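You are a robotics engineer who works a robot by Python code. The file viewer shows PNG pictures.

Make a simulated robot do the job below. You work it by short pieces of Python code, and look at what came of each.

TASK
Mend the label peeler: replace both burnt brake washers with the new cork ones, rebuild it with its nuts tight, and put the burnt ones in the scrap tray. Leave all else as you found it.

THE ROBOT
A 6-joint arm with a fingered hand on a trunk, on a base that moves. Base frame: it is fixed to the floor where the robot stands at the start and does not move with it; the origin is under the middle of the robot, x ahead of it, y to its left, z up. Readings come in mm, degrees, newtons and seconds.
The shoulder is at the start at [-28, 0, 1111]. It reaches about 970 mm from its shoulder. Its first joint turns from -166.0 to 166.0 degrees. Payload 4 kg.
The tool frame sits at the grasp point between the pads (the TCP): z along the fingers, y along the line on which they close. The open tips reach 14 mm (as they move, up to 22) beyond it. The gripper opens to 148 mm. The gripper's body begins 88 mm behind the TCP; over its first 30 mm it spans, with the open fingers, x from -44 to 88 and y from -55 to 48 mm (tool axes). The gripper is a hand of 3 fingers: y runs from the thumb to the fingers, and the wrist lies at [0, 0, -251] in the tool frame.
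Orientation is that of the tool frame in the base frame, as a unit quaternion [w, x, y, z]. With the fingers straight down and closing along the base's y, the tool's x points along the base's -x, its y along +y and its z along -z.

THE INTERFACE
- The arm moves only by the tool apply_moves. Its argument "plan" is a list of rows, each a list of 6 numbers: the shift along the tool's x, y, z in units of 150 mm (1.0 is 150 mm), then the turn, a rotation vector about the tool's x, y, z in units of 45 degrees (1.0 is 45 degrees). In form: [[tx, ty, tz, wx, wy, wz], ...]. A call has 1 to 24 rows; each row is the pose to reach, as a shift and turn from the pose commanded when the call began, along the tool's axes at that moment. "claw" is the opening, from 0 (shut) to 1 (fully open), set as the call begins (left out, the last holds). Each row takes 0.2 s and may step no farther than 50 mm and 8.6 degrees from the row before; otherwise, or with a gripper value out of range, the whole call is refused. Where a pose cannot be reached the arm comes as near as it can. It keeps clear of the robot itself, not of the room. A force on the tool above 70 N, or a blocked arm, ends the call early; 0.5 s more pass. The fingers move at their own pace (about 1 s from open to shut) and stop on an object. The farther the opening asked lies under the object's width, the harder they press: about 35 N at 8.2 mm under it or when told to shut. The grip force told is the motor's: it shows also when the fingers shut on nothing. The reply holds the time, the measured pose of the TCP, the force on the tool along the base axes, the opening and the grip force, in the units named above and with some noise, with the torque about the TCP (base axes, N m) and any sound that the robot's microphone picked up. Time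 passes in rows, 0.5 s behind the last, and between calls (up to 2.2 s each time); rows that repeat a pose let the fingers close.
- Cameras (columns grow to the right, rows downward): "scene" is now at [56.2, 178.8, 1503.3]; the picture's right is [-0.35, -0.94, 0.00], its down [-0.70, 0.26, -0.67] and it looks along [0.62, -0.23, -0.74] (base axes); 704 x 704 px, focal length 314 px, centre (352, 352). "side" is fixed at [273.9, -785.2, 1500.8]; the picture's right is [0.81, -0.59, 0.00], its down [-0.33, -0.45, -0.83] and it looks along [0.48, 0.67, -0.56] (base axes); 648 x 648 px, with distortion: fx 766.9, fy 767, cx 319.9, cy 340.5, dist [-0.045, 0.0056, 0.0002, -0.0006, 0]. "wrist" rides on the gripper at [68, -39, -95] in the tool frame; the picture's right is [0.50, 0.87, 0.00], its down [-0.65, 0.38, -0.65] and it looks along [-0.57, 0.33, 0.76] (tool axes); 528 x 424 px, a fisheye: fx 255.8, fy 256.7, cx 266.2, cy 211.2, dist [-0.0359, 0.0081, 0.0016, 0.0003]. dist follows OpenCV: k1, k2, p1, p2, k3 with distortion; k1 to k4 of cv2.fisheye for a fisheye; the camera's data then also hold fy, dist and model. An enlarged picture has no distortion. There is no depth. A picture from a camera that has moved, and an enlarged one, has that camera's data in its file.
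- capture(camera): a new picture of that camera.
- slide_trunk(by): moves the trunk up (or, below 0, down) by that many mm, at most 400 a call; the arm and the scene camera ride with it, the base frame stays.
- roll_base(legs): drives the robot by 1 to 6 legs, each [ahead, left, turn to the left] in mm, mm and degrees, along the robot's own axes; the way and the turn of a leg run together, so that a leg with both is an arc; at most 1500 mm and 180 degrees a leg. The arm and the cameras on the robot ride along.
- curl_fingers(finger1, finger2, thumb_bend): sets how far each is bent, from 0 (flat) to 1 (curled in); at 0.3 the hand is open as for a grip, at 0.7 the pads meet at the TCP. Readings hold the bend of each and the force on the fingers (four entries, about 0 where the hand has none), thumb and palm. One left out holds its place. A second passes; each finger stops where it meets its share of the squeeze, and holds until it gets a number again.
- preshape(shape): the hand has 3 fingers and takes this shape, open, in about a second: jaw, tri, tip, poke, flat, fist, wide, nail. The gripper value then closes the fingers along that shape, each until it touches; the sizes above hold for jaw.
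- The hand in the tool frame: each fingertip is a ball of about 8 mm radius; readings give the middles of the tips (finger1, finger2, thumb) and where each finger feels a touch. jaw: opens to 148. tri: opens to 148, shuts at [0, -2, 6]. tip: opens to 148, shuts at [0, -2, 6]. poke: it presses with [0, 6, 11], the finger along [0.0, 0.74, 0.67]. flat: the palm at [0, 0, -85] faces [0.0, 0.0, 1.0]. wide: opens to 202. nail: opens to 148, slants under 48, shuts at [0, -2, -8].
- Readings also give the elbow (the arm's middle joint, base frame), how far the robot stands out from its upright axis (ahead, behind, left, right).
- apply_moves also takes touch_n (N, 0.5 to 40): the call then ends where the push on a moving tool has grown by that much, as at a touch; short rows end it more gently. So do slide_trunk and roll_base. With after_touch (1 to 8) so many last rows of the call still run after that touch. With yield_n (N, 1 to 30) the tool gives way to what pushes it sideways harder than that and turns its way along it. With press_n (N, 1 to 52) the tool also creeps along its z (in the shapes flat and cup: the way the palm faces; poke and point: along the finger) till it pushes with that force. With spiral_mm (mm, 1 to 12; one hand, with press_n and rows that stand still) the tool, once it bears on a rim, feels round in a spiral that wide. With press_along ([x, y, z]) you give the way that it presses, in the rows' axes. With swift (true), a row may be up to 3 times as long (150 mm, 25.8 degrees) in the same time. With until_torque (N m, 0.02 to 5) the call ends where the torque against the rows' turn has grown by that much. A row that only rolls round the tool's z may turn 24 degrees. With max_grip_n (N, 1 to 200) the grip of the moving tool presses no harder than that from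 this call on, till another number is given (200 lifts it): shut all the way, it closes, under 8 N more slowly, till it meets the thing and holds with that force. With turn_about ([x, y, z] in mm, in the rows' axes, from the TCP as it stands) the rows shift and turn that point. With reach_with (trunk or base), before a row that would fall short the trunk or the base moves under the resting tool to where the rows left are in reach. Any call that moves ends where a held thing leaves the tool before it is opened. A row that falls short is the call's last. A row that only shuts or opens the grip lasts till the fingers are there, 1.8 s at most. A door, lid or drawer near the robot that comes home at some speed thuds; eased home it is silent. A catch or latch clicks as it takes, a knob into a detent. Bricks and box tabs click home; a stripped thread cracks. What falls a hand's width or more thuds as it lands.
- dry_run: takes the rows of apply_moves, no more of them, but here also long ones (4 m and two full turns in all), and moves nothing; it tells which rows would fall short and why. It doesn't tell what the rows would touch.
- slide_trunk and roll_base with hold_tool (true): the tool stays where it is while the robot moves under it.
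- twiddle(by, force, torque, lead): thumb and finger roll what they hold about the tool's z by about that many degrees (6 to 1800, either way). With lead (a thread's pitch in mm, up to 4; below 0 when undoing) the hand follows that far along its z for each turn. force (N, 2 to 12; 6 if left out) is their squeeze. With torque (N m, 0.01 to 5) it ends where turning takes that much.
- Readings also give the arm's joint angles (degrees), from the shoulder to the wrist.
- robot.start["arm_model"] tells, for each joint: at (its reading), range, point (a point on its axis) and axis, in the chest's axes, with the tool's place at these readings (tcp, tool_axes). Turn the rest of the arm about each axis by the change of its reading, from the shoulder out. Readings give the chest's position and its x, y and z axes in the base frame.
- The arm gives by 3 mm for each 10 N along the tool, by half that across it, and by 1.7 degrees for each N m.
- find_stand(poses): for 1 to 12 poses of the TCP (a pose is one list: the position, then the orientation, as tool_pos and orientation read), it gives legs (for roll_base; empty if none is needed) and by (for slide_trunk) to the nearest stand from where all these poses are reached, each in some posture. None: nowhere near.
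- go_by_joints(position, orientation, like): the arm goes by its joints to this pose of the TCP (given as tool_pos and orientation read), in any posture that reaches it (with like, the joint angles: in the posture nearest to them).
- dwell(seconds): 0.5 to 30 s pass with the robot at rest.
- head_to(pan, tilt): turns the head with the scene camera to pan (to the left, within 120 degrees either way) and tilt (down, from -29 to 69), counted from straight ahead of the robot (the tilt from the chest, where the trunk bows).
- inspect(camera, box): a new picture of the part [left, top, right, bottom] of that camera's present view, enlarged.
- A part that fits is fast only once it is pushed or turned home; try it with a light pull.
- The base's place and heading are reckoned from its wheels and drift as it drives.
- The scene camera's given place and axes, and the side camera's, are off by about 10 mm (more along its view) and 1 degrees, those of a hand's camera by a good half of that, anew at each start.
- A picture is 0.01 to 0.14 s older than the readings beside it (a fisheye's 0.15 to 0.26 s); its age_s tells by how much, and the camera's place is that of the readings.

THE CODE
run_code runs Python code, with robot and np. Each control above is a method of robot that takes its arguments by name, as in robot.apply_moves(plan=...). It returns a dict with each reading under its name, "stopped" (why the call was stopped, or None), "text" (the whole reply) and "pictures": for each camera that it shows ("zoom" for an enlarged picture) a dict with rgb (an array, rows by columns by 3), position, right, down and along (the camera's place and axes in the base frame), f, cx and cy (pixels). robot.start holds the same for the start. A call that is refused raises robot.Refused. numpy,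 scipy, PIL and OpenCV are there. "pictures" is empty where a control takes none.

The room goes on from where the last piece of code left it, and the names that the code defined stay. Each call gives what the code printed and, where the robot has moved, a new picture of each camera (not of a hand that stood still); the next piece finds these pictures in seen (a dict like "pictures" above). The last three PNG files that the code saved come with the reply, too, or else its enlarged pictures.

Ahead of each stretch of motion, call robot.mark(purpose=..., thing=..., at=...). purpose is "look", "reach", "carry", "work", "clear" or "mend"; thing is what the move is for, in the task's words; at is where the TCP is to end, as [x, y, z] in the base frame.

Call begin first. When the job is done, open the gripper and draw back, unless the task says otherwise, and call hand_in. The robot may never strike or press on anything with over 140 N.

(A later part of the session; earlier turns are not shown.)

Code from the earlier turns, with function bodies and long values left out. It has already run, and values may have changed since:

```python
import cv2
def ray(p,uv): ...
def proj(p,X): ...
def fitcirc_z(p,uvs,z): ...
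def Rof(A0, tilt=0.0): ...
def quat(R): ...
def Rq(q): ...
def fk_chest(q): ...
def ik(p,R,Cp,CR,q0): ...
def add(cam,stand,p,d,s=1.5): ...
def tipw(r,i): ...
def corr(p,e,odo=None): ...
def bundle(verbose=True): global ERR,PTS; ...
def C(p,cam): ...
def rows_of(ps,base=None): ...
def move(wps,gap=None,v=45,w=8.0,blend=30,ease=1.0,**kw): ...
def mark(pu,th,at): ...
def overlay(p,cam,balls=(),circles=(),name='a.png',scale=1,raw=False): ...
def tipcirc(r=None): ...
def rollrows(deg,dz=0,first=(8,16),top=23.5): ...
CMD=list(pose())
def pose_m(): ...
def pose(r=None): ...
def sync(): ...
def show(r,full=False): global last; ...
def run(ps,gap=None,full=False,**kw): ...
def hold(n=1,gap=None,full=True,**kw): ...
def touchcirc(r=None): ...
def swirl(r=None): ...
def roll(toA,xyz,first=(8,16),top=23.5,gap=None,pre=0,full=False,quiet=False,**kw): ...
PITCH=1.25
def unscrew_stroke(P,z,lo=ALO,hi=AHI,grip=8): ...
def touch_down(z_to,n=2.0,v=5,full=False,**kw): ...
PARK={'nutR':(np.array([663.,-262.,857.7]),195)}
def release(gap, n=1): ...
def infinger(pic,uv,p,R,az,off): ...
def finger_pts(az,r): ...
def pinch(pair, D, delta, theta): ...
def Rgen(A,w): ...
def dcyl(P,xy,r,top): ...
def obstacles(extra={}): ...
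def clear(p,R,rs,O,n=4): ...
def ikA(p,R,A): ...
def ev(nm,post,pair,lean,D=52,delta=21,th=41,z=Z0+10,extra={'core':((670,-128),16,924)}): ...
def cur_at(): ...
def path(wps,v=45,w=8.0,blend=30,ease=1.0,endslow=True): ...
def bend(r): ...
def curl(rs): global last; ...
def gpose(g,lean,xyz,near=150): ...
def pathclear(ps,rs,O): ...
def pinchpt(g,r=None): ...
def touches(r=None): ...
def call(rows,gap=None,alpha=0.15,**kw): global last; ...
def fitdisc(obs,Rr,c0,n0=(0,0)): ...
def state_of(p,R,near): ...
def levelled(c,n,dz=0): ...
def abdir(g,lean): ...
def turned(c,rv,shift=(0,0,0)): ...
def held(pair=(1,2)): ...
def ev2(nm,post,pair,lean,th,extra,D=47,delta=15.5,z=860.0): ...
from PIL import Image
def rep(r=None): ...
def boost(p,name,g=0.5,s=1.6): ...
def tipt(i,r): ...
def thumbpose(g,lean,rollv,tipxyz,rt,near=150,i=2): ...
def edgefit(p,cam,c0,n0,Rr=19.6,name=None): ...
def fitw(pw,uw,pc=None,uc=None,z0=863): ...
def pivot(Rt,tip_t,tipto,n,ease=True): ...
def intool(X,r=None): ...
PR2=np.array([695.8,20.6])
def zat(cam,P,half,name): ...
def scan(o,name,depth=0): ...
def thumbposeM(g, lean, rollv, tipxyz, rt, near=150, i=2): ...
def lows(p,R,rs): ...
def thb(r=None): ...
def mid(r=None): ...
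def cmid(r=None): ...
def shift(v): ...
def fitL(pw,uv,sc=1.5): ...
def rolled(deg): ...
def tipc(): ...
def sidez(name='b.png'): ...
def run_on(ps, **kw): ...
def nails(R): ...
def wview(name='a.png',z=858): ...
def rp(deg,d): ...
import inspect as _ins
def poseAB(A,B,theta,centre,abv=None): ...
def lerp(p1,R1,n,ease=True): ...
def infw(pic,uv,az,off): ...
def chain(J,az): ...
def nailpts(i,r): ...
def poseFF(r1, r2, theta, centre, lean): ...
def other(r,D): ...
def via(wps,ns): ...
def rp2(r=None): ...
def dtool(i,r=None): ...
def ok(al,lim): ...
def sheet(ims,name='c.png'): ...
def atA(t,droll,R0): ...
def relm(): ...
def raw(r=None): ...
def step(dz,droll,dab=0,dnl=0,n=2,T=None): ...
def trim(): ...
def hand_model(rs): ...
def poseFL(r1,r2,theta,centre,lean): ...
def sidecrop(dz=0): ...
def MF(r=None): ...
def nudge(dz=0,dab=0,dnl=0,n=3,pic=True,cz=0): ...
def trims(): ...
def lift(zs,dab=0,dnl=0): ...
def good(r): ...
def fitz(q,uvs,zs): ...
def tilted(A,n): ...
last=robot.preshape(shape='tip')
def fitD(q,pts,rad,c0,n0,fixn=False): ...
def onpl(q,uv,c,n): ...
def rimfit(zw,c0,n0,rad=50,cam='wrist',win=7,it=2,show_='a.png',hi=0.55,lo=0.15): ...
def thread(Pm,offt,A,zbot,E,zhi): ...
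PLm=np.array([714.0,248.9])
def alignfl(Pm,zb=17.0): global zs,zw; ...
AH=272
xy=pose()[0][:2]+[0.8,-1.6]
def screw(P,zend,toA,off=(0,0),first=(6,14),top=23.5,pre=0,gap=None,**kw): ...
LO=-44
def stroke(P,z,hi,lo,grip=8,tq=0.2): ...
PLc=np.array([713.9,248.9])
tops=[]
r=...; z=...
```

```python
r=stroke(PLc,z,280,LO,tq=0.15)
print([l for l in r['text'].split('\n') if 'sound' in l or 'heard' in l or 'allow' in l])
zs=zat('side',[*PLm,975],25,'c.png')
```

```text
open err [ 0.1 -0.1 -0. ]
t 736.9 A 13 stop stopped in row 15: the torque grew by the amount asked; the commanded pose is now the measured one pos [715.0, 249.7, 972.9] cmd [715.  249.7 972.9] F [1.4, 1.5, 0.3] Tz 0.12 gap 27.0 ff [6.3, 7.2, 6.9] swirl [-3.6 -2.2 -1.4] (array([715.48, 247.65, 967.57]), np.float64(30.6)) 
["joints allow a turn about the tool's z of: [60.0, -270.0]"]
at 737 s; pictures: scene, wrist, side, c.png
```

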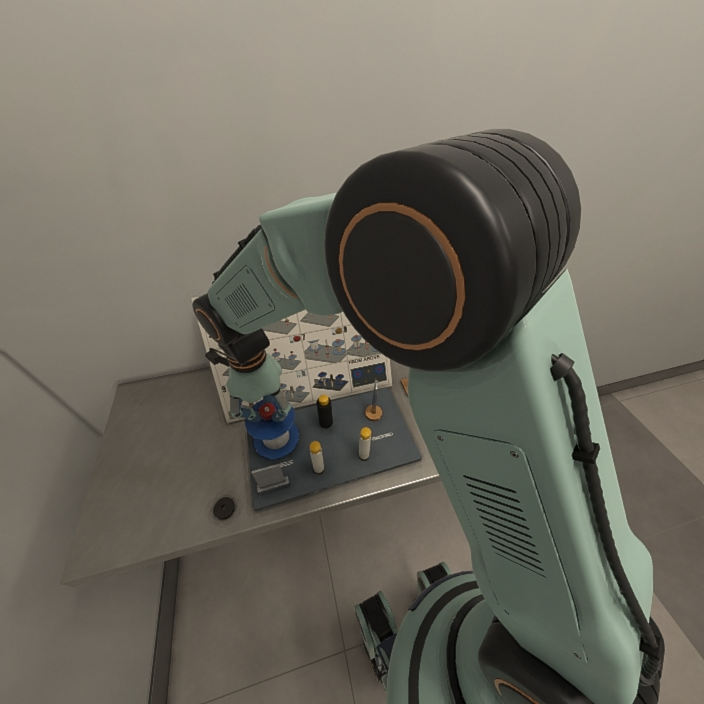

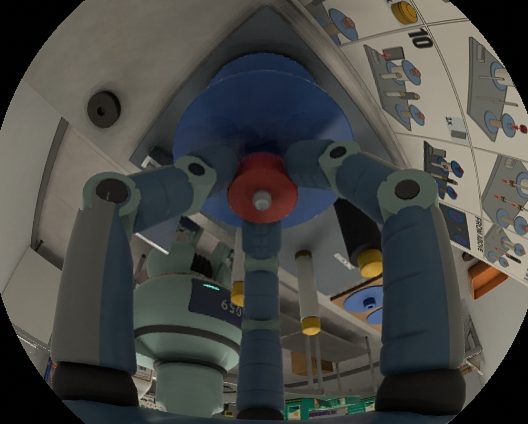

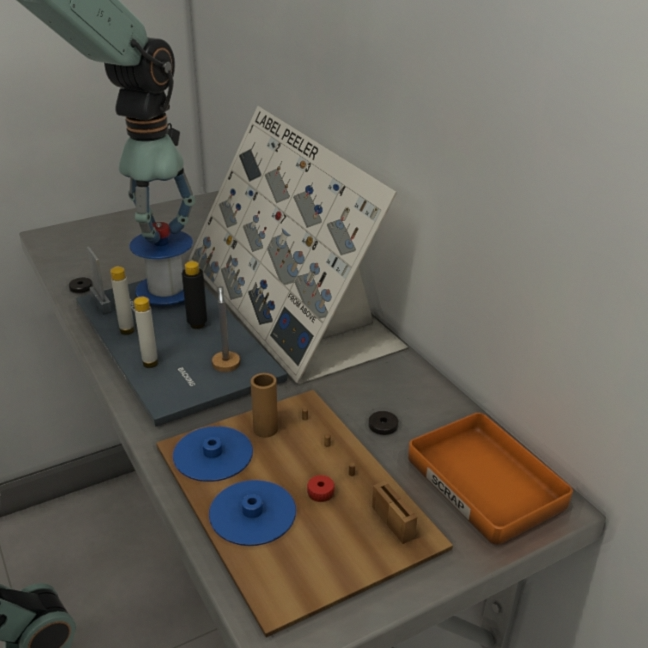

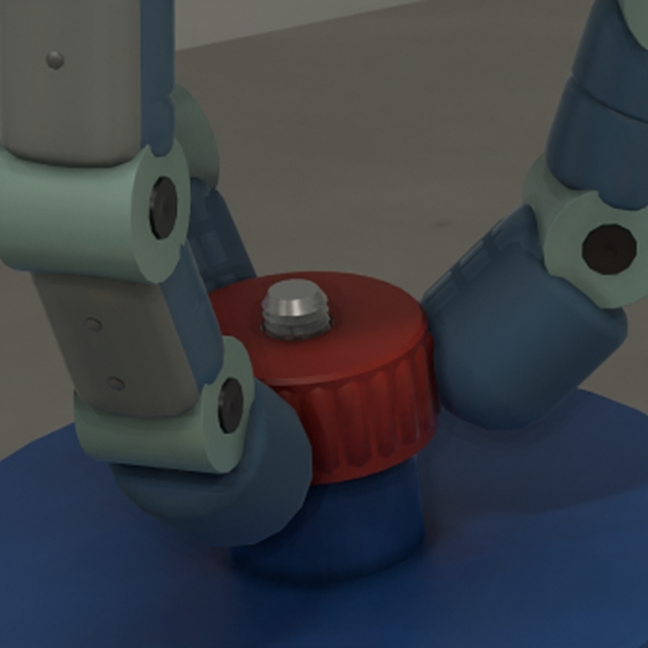

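```python
def nutpic(P): return cv2.resize((255*(zat('side',[*P,970],16 if P[1]>100 else 20,'c.png')['rgb']/255.)**0.6).astype(np.uint8),(432,432))
def tighten(P,deg,rate=4,tq=0.3,**kw):
    p0,A,t=cur_at(); _,R0=pose(); n=int(np.ceil(deg/rate)); d=R0.T@(np.r_[P,p0[2]-PITCH*deg/360]-p0)/150
    rows=[[*map(float,d*(k+1)/n),0,0,float(deg*(k+1)/n/45)] for k in range(n)]
    r=call(rows,alpha=0,until_torque=tq,**kw)
    print('t',r['clock'],'A %.1f'%cur_at()[1],'j7',r['joint angles'][6],'stop',r['stopped'],'pos',r['tool_pos'],'F',r['contact_force'],'Tz',r['torque'][2],'ff',[r['finger forces'][i] for i in (0,1,4)],'swirl',swirl()[0],[l for l in r['text'].split('\n') if 'sound' in l or 'heard' in l])
    return r
tops=[nutpic(PLm)]
r=tighten(PLc+[0.5,0.4],14,max_grip_n=12,gap=0); tops.append(nutpic(PLm))
if not r['stopped'] and r['torque'][2]<0.33:
    r=tighten(PLc+[0.5,0.4],14); tops.append(nutpic(PLm))
Image.fromarray(np.hstack(tops)).save('c.png')
```

```text
t 738.2 A -1.4 j7 119.3 stop None pos [713.5, 249.9, 973.4] F [0.6, 5.2, 0.1] Tz 0.3 ff [11.4, 9.4, 14.0] swirl [-7.9 -3.5 -1.4] []
t 739.3 A -15.4 j7 133.3 stop None pos [713.7, 249.8, 972.5] F [1.3, 1.9, -0.1] Tz 0.36 ff [12.1, 11.2, 12.8] swirl [-2.7 -3.5 -1.4] []
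at 739 s; pictures: scene, wrist, side, c.png
```

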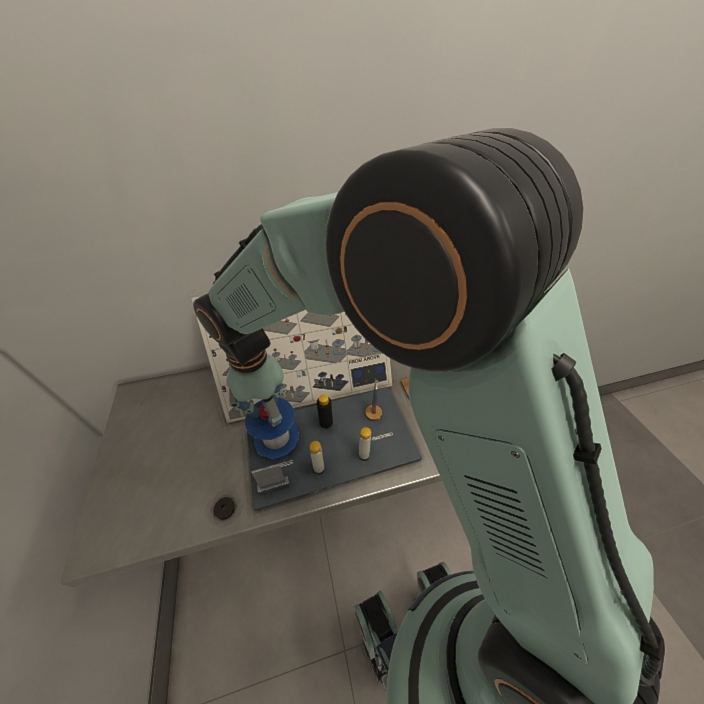

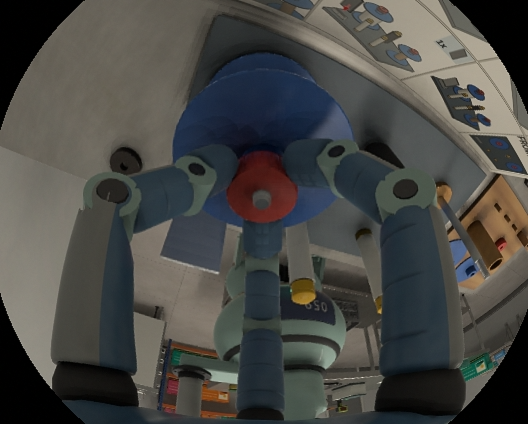

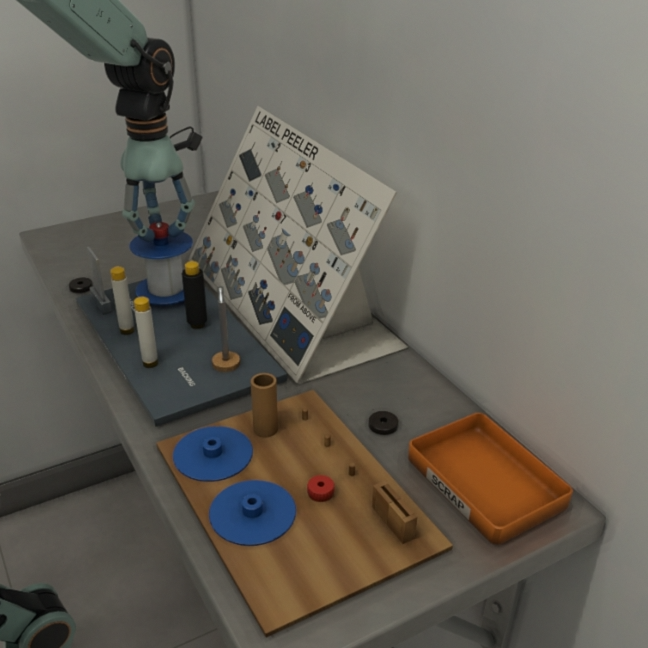

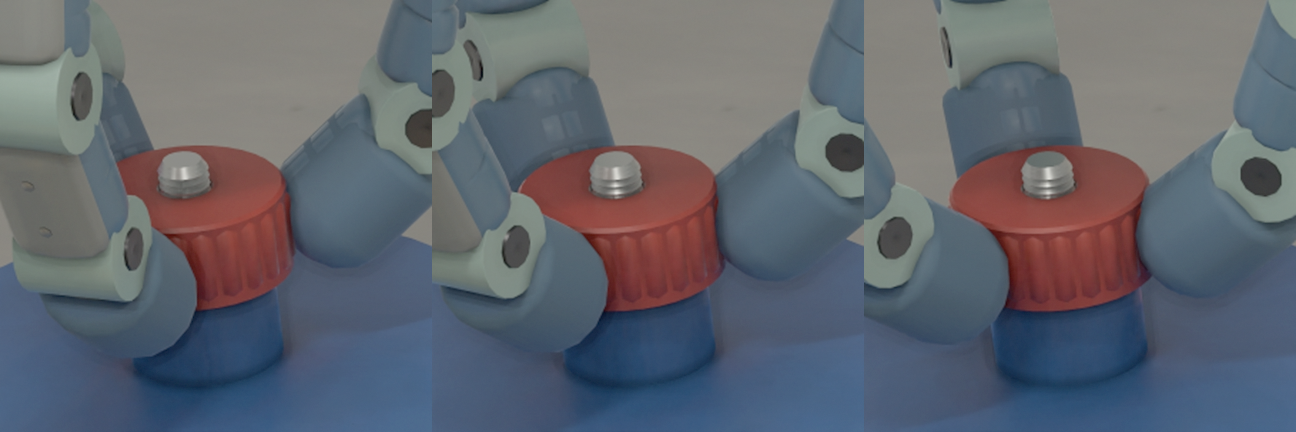

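```python
import inspect
a=nutpic(PLm)
mark('work','left nut',[*PLc,972.5]) if 'mark' in globals() else None
r=tighten(PLc+[0.3,0.6],13)
b=nutpic(PLm)
Image.fromarray(np.hstack([a,b])).save('c.png')
print(r['text'])
```

```text
t 740.5 A -28.4 j7 146.1 stop None pos [713.5, 249.5, 972.7] F [3.4, 3.9, 0.3] Tz 0.39 ff [12.2, 10.2, 14.4] swirl [-2.7 -3.5 -1.4] []
clock: 740.5
tool_pos: [713.5, 249.5, 972.7]
orientation: [-0.003, 0.971, -0.239, -0.002]
contact_force: [3.4, 3.9, 0.3]
torque: [0.04, -0.07, 0.39]
finger_gap: 25.4
finger_force: 11.9
shape: tip
bend: [0.63, 0.64, 0.64]
finger forces: [12.2, 10.2, 0.0, 0.0, 14.4, 0.0]
fingertips: [[18.4, 9.5, 5.0], [-16.9, 11.2, 5.5], [-0.5, -20.4, 5.9]]
touch: [[14.6, 6.8, 6.0], [-12.9, 7.1, 4.6], [0.5, -15.5, 6.1]]
joint angles: [-26.0, 21.3, 0.0, 102.0, -4.3, 49.3, 146.1]
elbow: [461.0, 113.3, 1422.5]
joints allow a turn about the tool's z of: [20.0, -320.0]
trunk travel left (down, up): [-262.0, 55.0]
robot x, y, heading: [290.9, 37.5, -0.4]
stands out: [534.0, 286.0, 356.0, 260.0]
chest position: [230.1, 38.3, 1115.5]
chest axes: [[0.9894, -0.0042, -0.1451], [0.0042, 1.0, -0.0004], [0.1451, -0.0002, 0.9894]]
head pan, tilt: [-20.6, 48.1]
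at 740 s; pictures: scene, wrist, side, c.png
```

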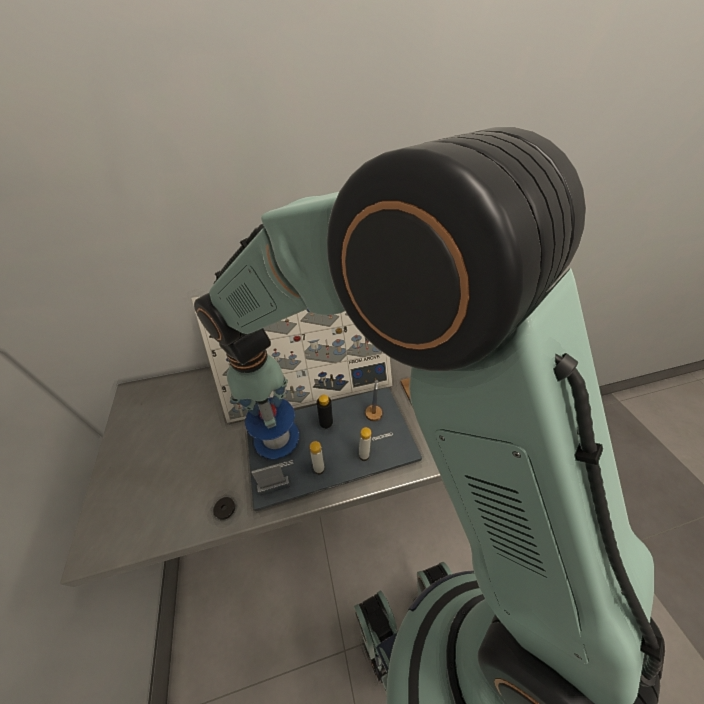

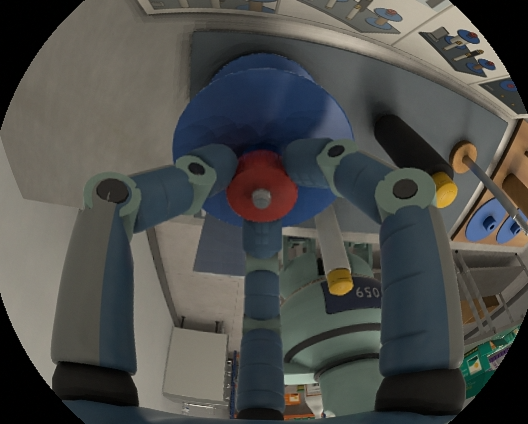

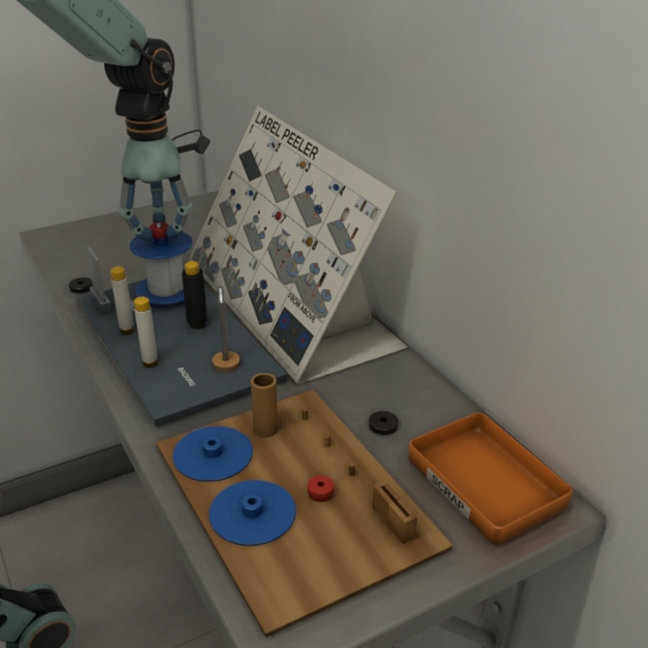

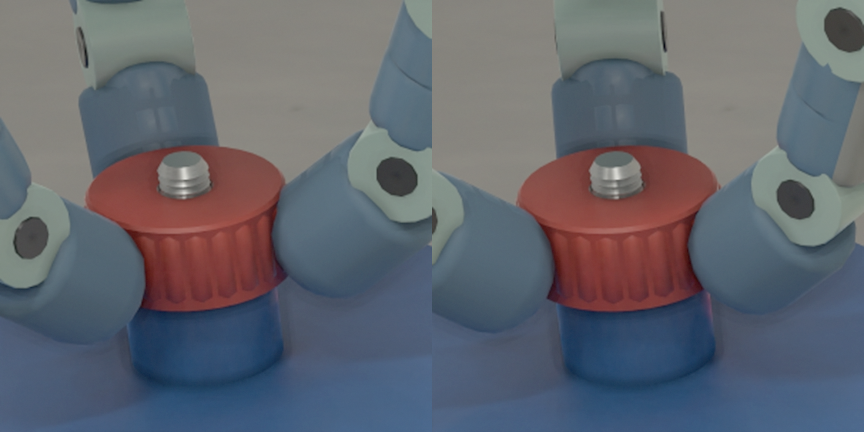

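```python
a=nutpic(PLm)
p0=cur_at()[0]; print(p0)
r=tighten(p0[:2]+[0.4,0.5],12,max_grip_n=14.5,gap=0)
b=nutpic(PLm)
Image.fromarray(np.hstack([a,b])).save('c.png')
```

```text
[714.2        249.5        972.75763889]
t 741.5 A -40.4 j7 158.9 stop None pos [714.0, 249.7, 972.6] F [3.7, 1.6, 1.4] Tz 0.42 ff [13.9, 13.1, 15.5] swirl [-2.7 -1.1 -0.6] []
at 741 s; pictures: scene, wrist, side, c.png
```

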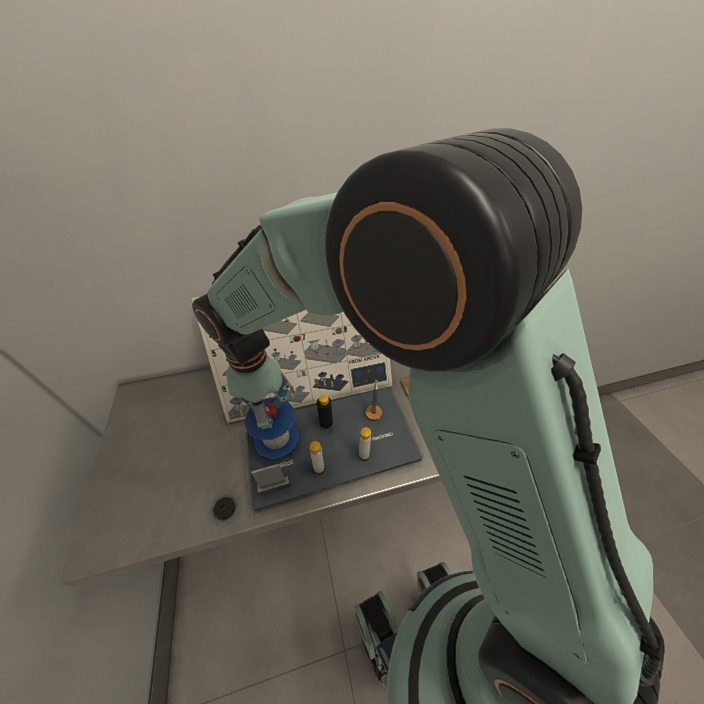

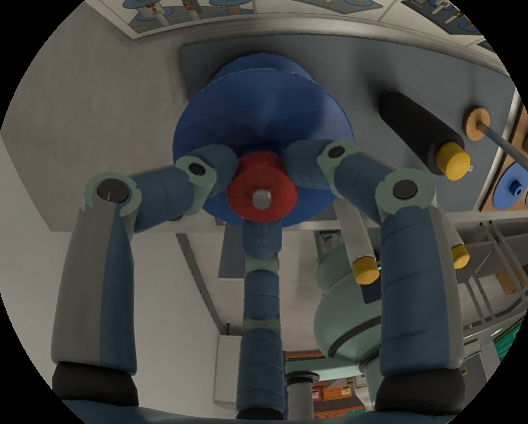

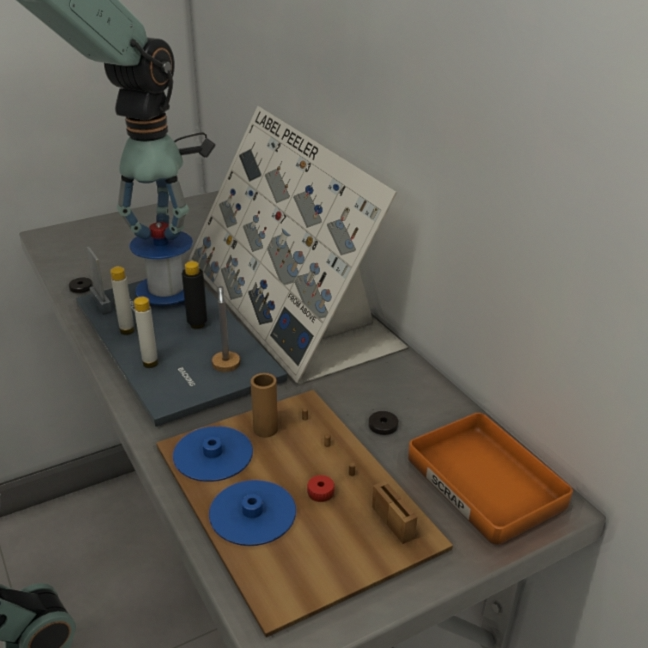

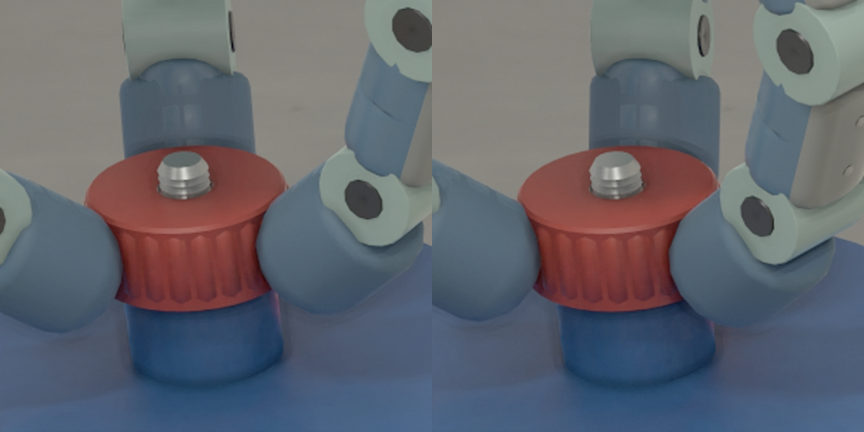

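```python
print(PARK,PR2)
z1=zat('side',[585,-190,850],75,'a.png')
```

```text
{'nutR': (array([ 663. , -262. ,  857.7]), 195), 'ufR': (array([ 590.4, -129.6,  861.5]), 180), 'coreR': (array([ 670. , -128.4,  913. ]), 180), 'lfR': (array([ 580. , -241. ,  861.5]), 180), 'nutL': (array([766.48199946, 410.30999337, 849.2       ]), 150), 'ufL': (array([657.7, 534.2, 852.1]), 165), 'roll': (array([784.6, 523.1, 899.1]), 165)} [695.8  20.6]
at 741 s; pictures: a.png
```

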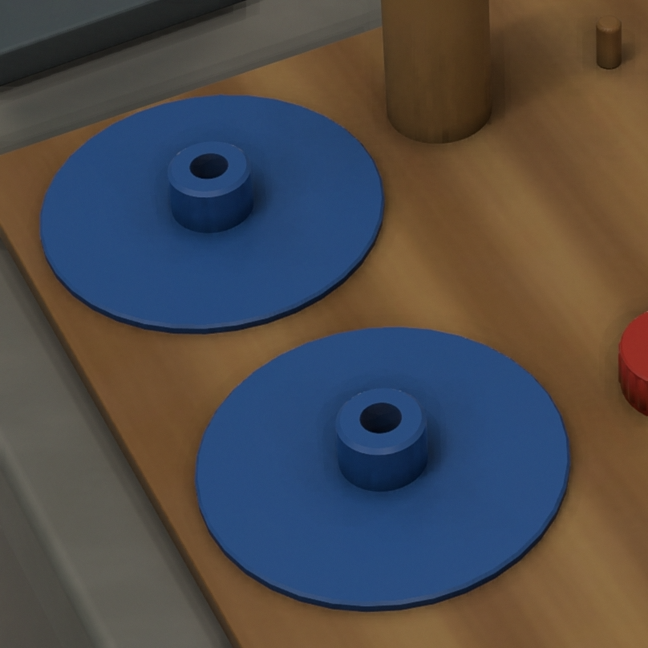

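```python
mark('clear','left nut',[714,249.7,1012])
r=release(52); show(r)
O=obstacles({'core':((670,-128.4),16,925),'postR':(tuple(PR2),4,980)})
p0=cur_at()[0]
ps=path([([p0[0],p0[1],1020],-36),([640,0,1025],75),([582,-235,985],170),([580,-241,900],180)],v=45,w=8.2,blend=[18,60,45])
print(len(ps), pathclear(ps,last,O))
d=robot.dry_run(plan=rows_of(ps[::2]+[ps[-1]])); print(d['text'][:600])
```

```text
t 742.7 stop None pos [713.1, 247.6, 972.3] cmd [714.4 249.6 972.7] F [-0.9, -0.5, -0.3] T [-0.03, 0.0, -0.01] gap 53.9 ff [0.0, 0.0, 0.0, 0.1] j7 159.7
Traceback (most recent call last):
  File "code46", line 51, in clear
    for k,(P,r) in hand_model(rs).items():
                   ~~~~~~~~~~^^^^
  File "code275", line 2, in hand_model
    M=_hm_old([8 if x is None else x for x in rs])
  File "code46", line 20, in hand_model
    for i in range(3): M['f%d'%i]=(finger_pts(FAZ[i],rs[i]),10)
                                   ~~~~~~~~~~^^^^^^^^^^^^^^
  File "code46", line 11, in finger_pts
    pip=(np.interp(r,rr,[42,46,53,58,64,66]),np.interp(r,rr,[-38,-39,-41,-42,-45,-47]))
         ~~~~~~~~~^^^^^^^^^^^^^^^^^^^^^^^^^^
ValueError: could not convert string to float: 'stopped'
at 743 s; pictures: scene, wrist, side
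```

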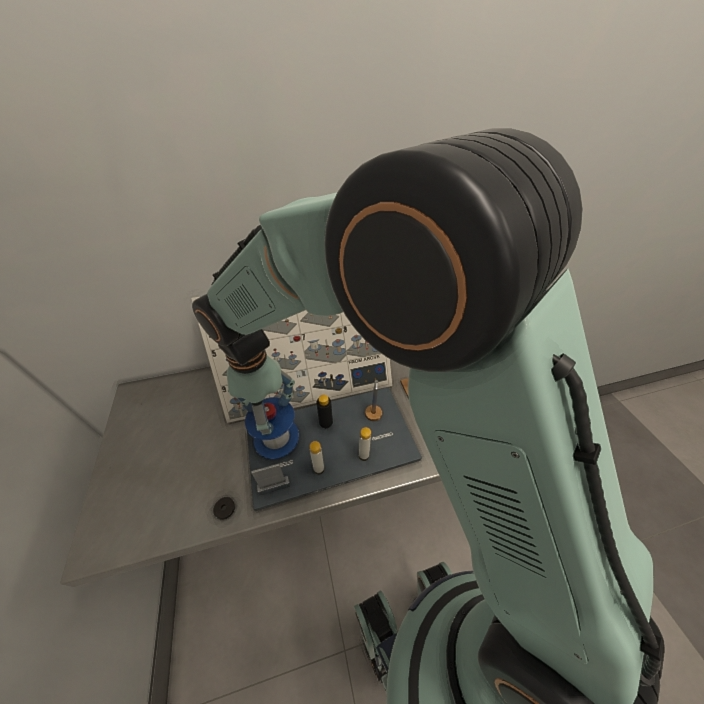

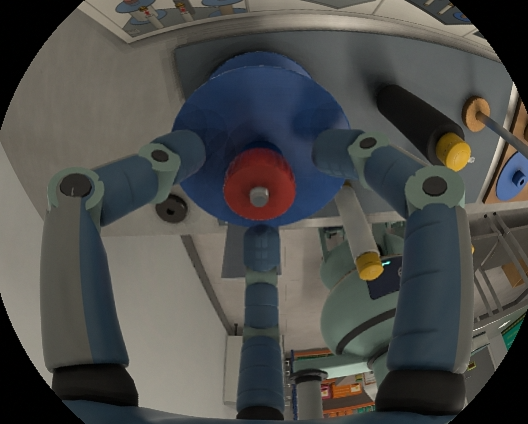

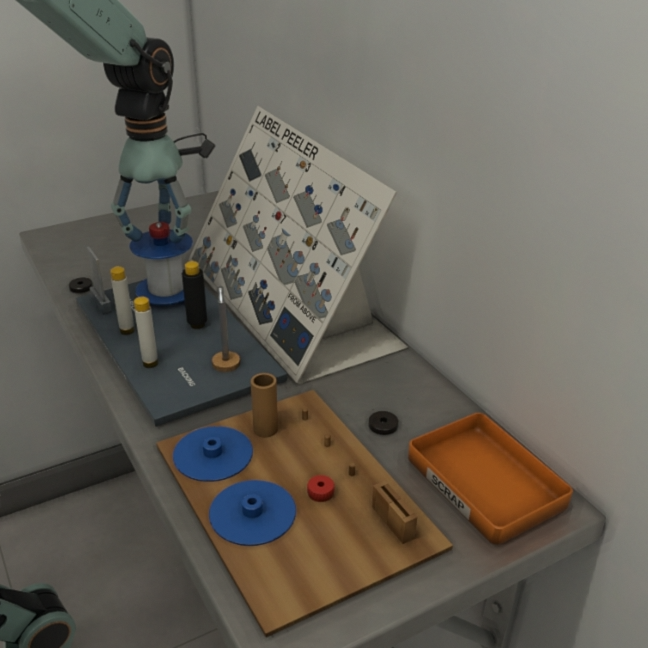

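```python
print(len(ps), pathclear(ps,[34,34,34],O), pathclear(ps[5:],[34,34,34],O))
d=robot.dry_run(plan=rows_of(ps[::2]+[ps[-1]])); print(d['text'][:600])
```

```text
30 (34.8, 'f0', 'postR', 14) (34.8, 'f0', 'postR', 9)
would fall short: row 13, 14, 15, 16 (row 13: joint 6 at its end (1 is at the shoulder); short by 9.0 mm and 87.0 degrees; another posture of the arm reaches the last pose; with reach_with the robot looks for a place from which the rows are in reach)
fingertips at the last pose, as now bent (base frame): [[548.0, -225.0, 895.0], [607.0, -225.0, 895.0], [578.0, -277.0, 895.0]]
at 743 s; pictures: scene, wrist, side
```

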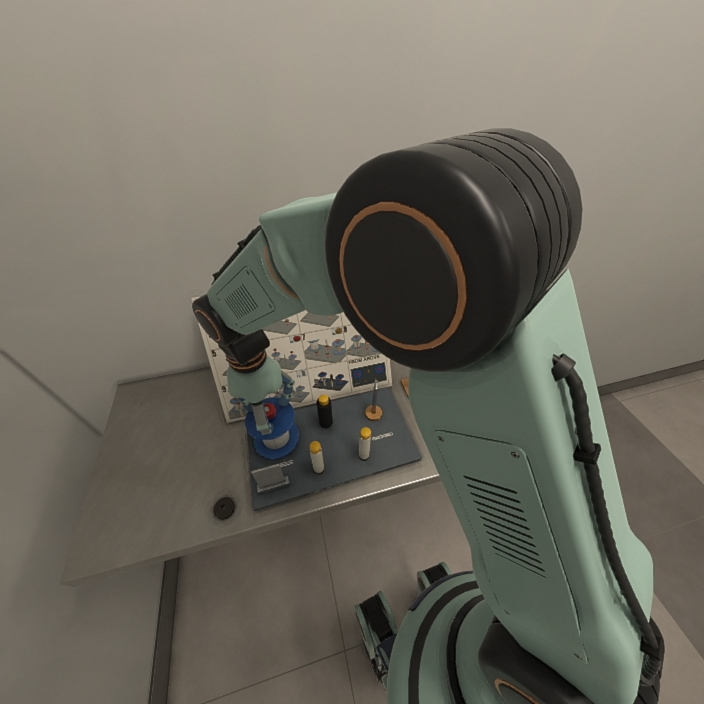

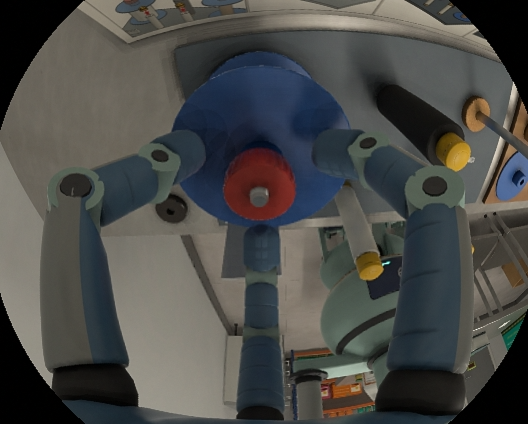

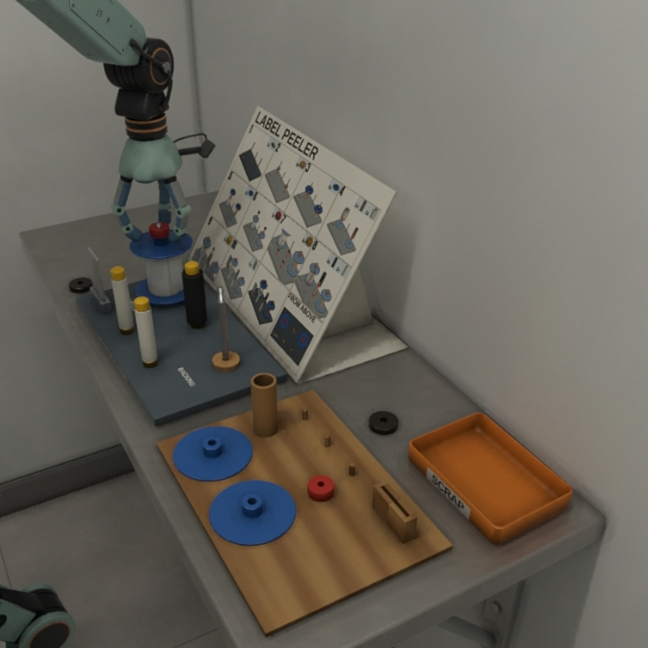

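```python
mark('reach','right lower flange',[580,-241,900])
r=run_on(ps[:15])
if not r['stopped']: r=run(ps[15:],gap=46,full=True)
zw=zat('wrist',[580,-241,846],130,'b.png')
c,n,e,k=rimfit(zw,np.array([580,-241,845.]),np.array([0,0,1.]),win=10); print(c,n,e,k)
```

```text
t 746.0 stop None pos [639.9, 7.3, 1023.1] cmd [ 642.5    8.  1022.8] F [0.0, 0.1, 0.1] T [0.0, 0.02, 0.0] gap 53.7 ff [0.1, 0.0, 0.0, 0.0] j7 13.6
t 749.5 stop None pos [577.9, -239.8, 901.7] cmd [ 579.7 -240.8  900.3] F [0.4, 0.6, 0.1] T [-0.01, 0.0, 0.0] gap 45.6 ff [0.1, 0.1, 0.0, 0.1] j7 -139.9
  bend [0.58, 0.58, 0.58] tips [[26.4, 14.9, 5.7], [-26.8, 16.3, 5.7], [0.1, -29.8, 5.8]] touch None q [41.6, 21.5, 0.0, 119.9, 9.9, 33.1, -139.9]
[ 579.2 -242.9  843.8] [-0.002  0.002  1.   ] 0.07 68
at 749 s; pictures: scene, wrist, side, b.png, a.png
```

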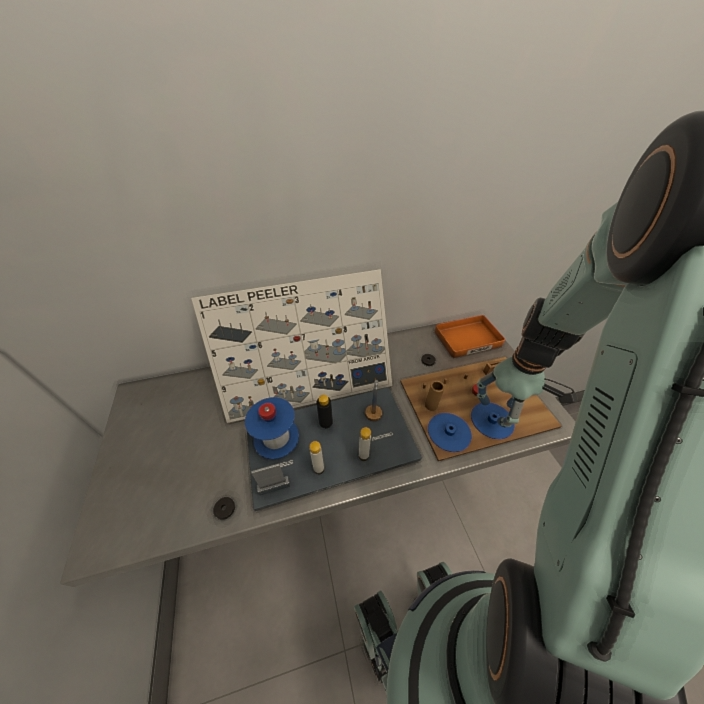

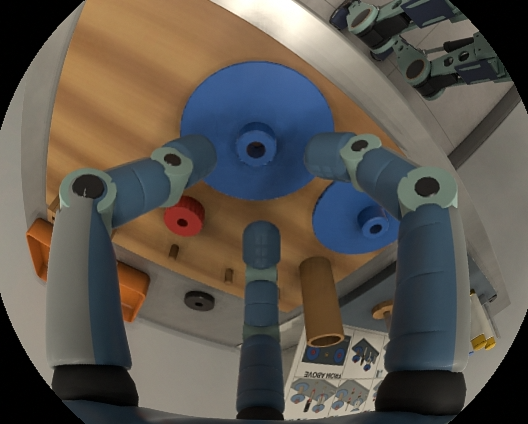

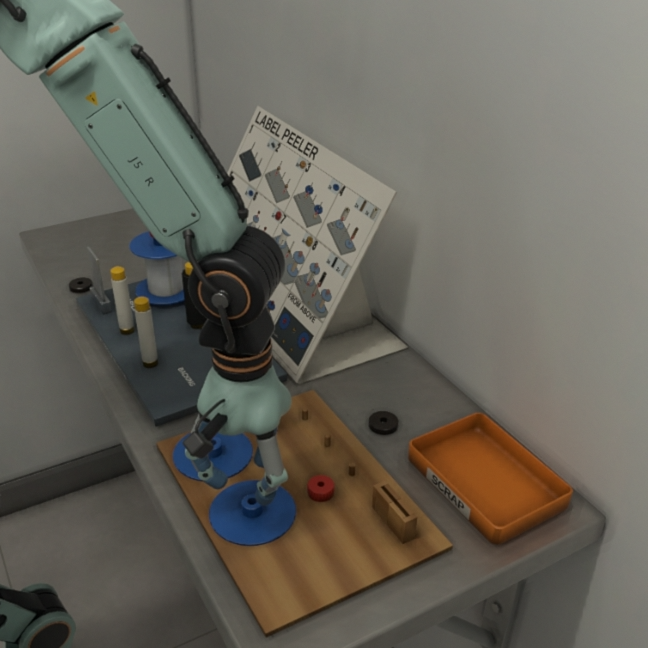

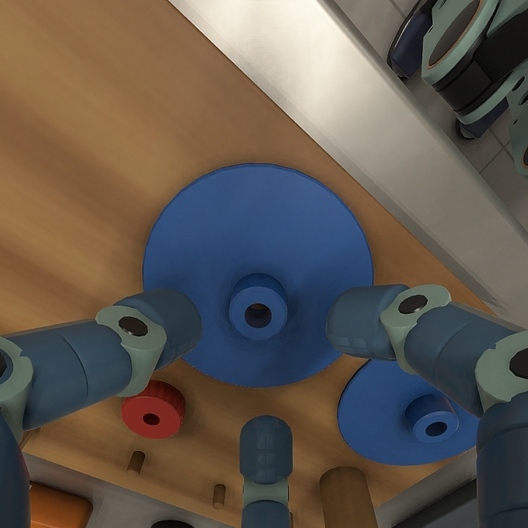

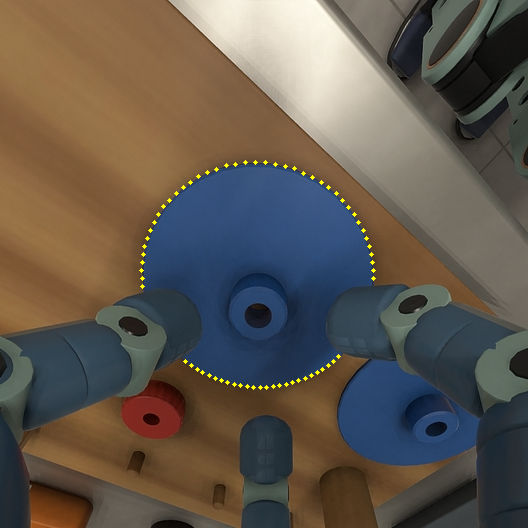

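```python
mark('reach','right lower flange',[580,-243.2,861.5])
r=run(path([([580,-243.2,880],180),([580,-243.2,861.3],180)],v=18,blend=8))
r=hold(2,gap=0,max_grip_n=8)
print(touchcirc(), swirl())
tc=touchcirc(); p,R=pose_m(); offt=(R.T@(tc[0]-p))[:2]; print('offt',offt)
```

```text
t 750.6 stop None pos [579.1, -243.7, 862.3] cmd [ 579.9 -243.3  861.4] F [0.7, -0.3, 0.3] T [0.0, -0.02, 0.01] gap 45.6 ff [0.1, 0.0, 0.0, 0.0] j7 -141.5
t 752.4 stop None pos [579.2, -243.7, 862.5] cmd [ 579.8 -243.3  861.6] F [-0.4, -0.1, 0.7] T [0.01, 0.01, 0.0] gap 18.7 ff [7.4, 6.3, 6.8, 0.0] j7 -141.5
  bend [0.65, 0.65, 0.66] tips [[15.3, 8.9, 4.4], [-15.1, 9.1, 6.1], [0.1, -15.0, 6.1]] touch [[11.1, 6.5, 5.3], [-10.5, 7.3, 6.3], [0.8, -9.0, 5.9]] q [41.4, 26.9, 0.0, 119.9, 11.6, 27.7, -141.5]
(array([ 579.02, -241.09,  856.67]), np.float64(23.3)) (array([ 0.2, -1.1,  0.4]), array([17.7, 17.6, 15. ]))
offt [0.14501707 2.61      ]
at 752 s; pictures: scene, wrist, side
```

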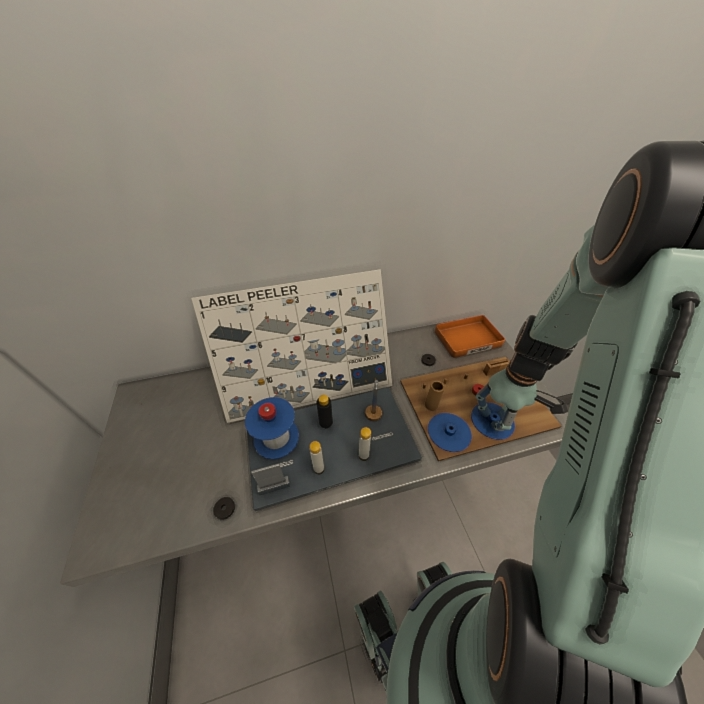

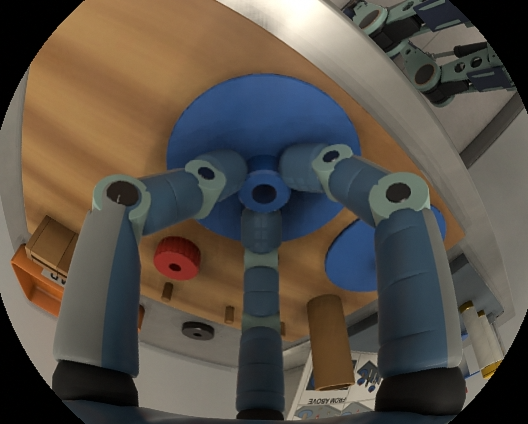

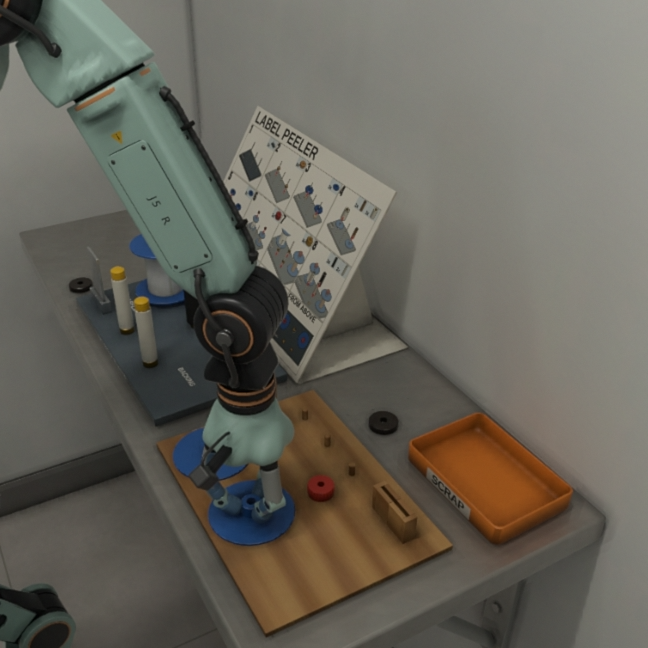

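```python
p,R=pose_m()
zw=zat('wrist',last['tool_pos'],150,'b.png'); cw,nw,e,k=rimfit(zw,p+R@np.r_[offt,17],-R[:,2]); print('in hand',(R.T@(cw-p)).round(2),nw,e,k)
offt=(offt+(R.T@(cw-p))[:2])/2; print(offt)
PRm=np.array([695.3,20.6])
T,_=thread(PRm,offt,183,0,np.zeros(2),0); print(T)
mark('carry','right lower flange',[*T,1005])
p0=cur_at()[0]
ps=path([([p0[0],p0[1],875],180),([p0[0]+4,p0[1]+6,1000],180),([T[0]-8,T[1]-18,1024],183),([*T,1005],183)],v=42,blend=[5,60,14],ease=1.5)
print(len(ps)); r=run(ps,full=True)
alignfl(PRm)
```

```text
in hand [-0.7  2.6 17.4] [-0.013 -0.     1.   ] 0.07 61
[-0.27968559  2.605     ]
[695.15703287  17.98393245]
12
t 755.4 stop None pos [693.8, 17.2, 1005.4] cmd [ 695.    17.9 1005.1] F [0.0, -0.9, -0.6] T [0.0, -0.01, 0.0] gap 18.9 ff [5.4, 4.5, 4.6, 0.0] j7 -96.4
  bend [0.65, 0.65, 0.66] tips [[15.3, 8.9, 4.4], [-15.9, 9.3, 6.2], [0.1, -15.0, 6.1]] touch [[11.2, 6.6, 4.8], [-10.0, 8.3, 5.9], [0.7, -9.6, 5.4]] q [2.8, 9.5, 0.0, 113.6, 0.6, 48.5, -96.4]
wrist [695.3  18.  989.2] [-0.001 -0.012  1.   ] 0.14 56
side [692.1  17.7 988.4] [-0.012 -0.029  0.999] 1.07 68 lateral offset -1.5 rt [ 0.89 -0.45] post px [[315.3 487.6]]
at 755 s; pictures: scene, wrist, side, b.png, c.png, a.png
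```

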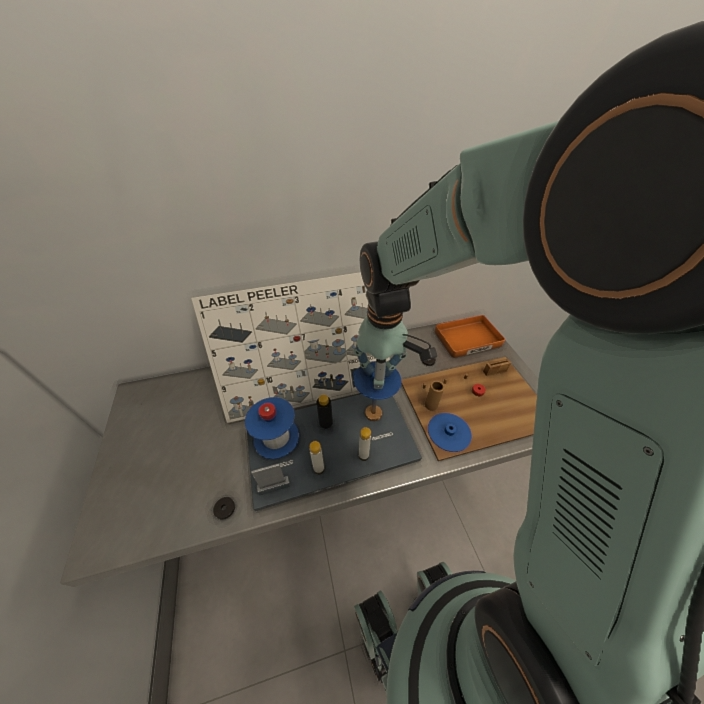

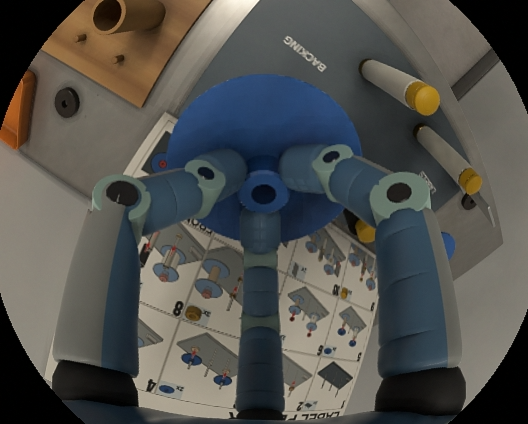

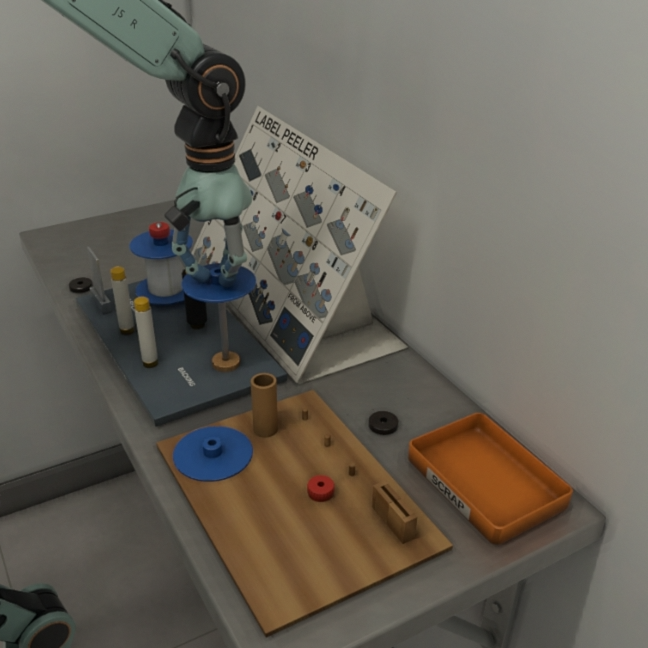

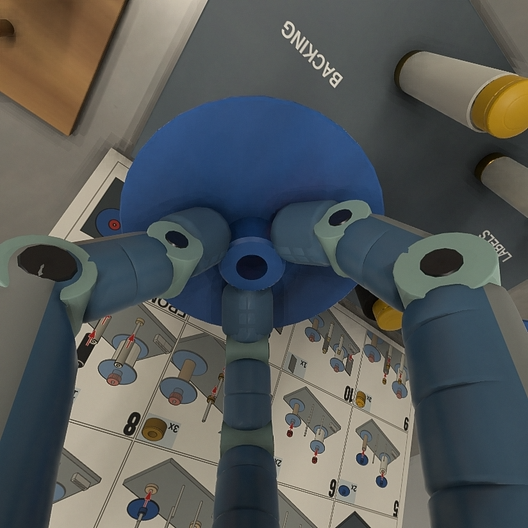

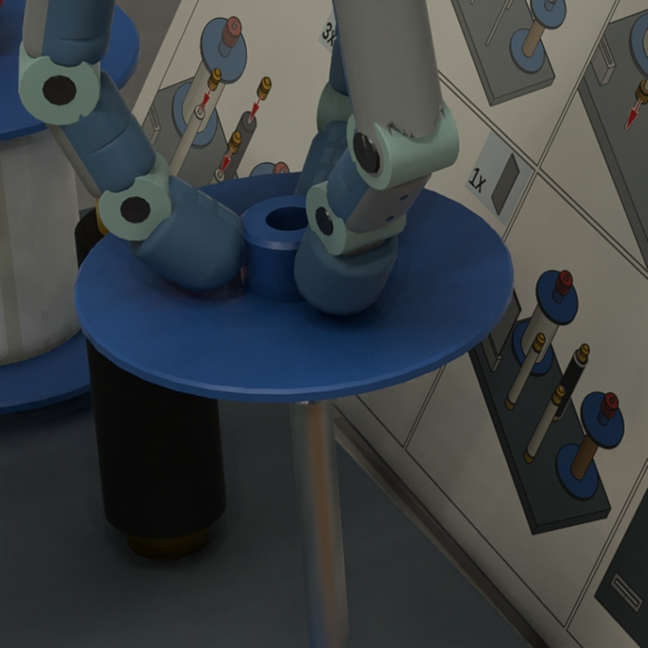

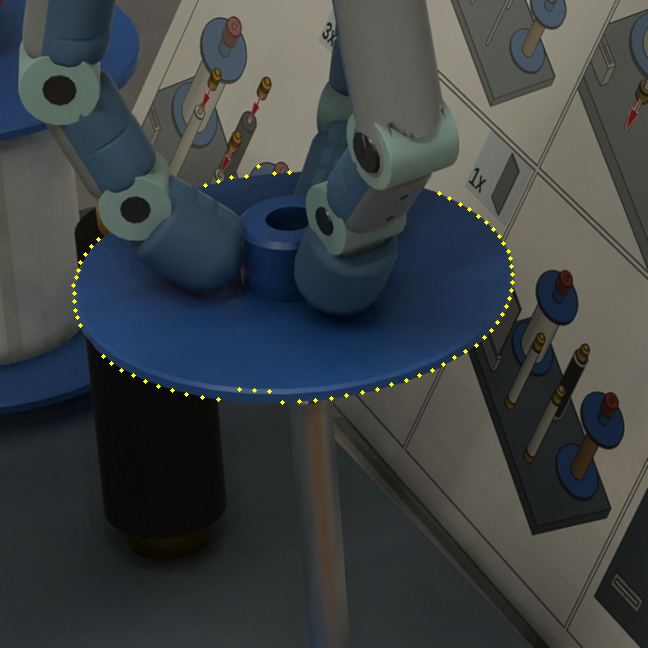

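```python
zc=zat('scene',[*PRm,950],40,'c.png'); qc=C(zc,'scene')
c0=np.array([*PRm,988.])
c2,n2,e2,k2=rimfit(zc,c0,np.array([0,0,1.]),cam='scene',win=9,hi=0.5,lo=0.2)
o,d=ray(qc,proj(qc,c2[None])[0]); cs=o+d*(c0[2]-o[2])/d[2]; v=d[:2]/np.linalg.norm(d[:2]); rt=np.array([v[1],-v[0]])
print('scene',cs.round(1),n2,e2,k2,'lateral',round((cs[:2]-PRm)@rt,2),'rt',rt.round(2))
print(proj(qc,np.array([[*PRm,z] for z in (868,880,900,988)])).round(1))
```

```text
scene [693.2  20.  988. ] [-0.009 -0.021  1.   ] 0.65 68 lateral 1.55 rt [-0.48 -0.88]
[[304.3 570.9]
 [306.6 546.3]
 [310.7 504. ]
 [330.7 295.5]]
at 755 s; pictures: c.png, a.png
```

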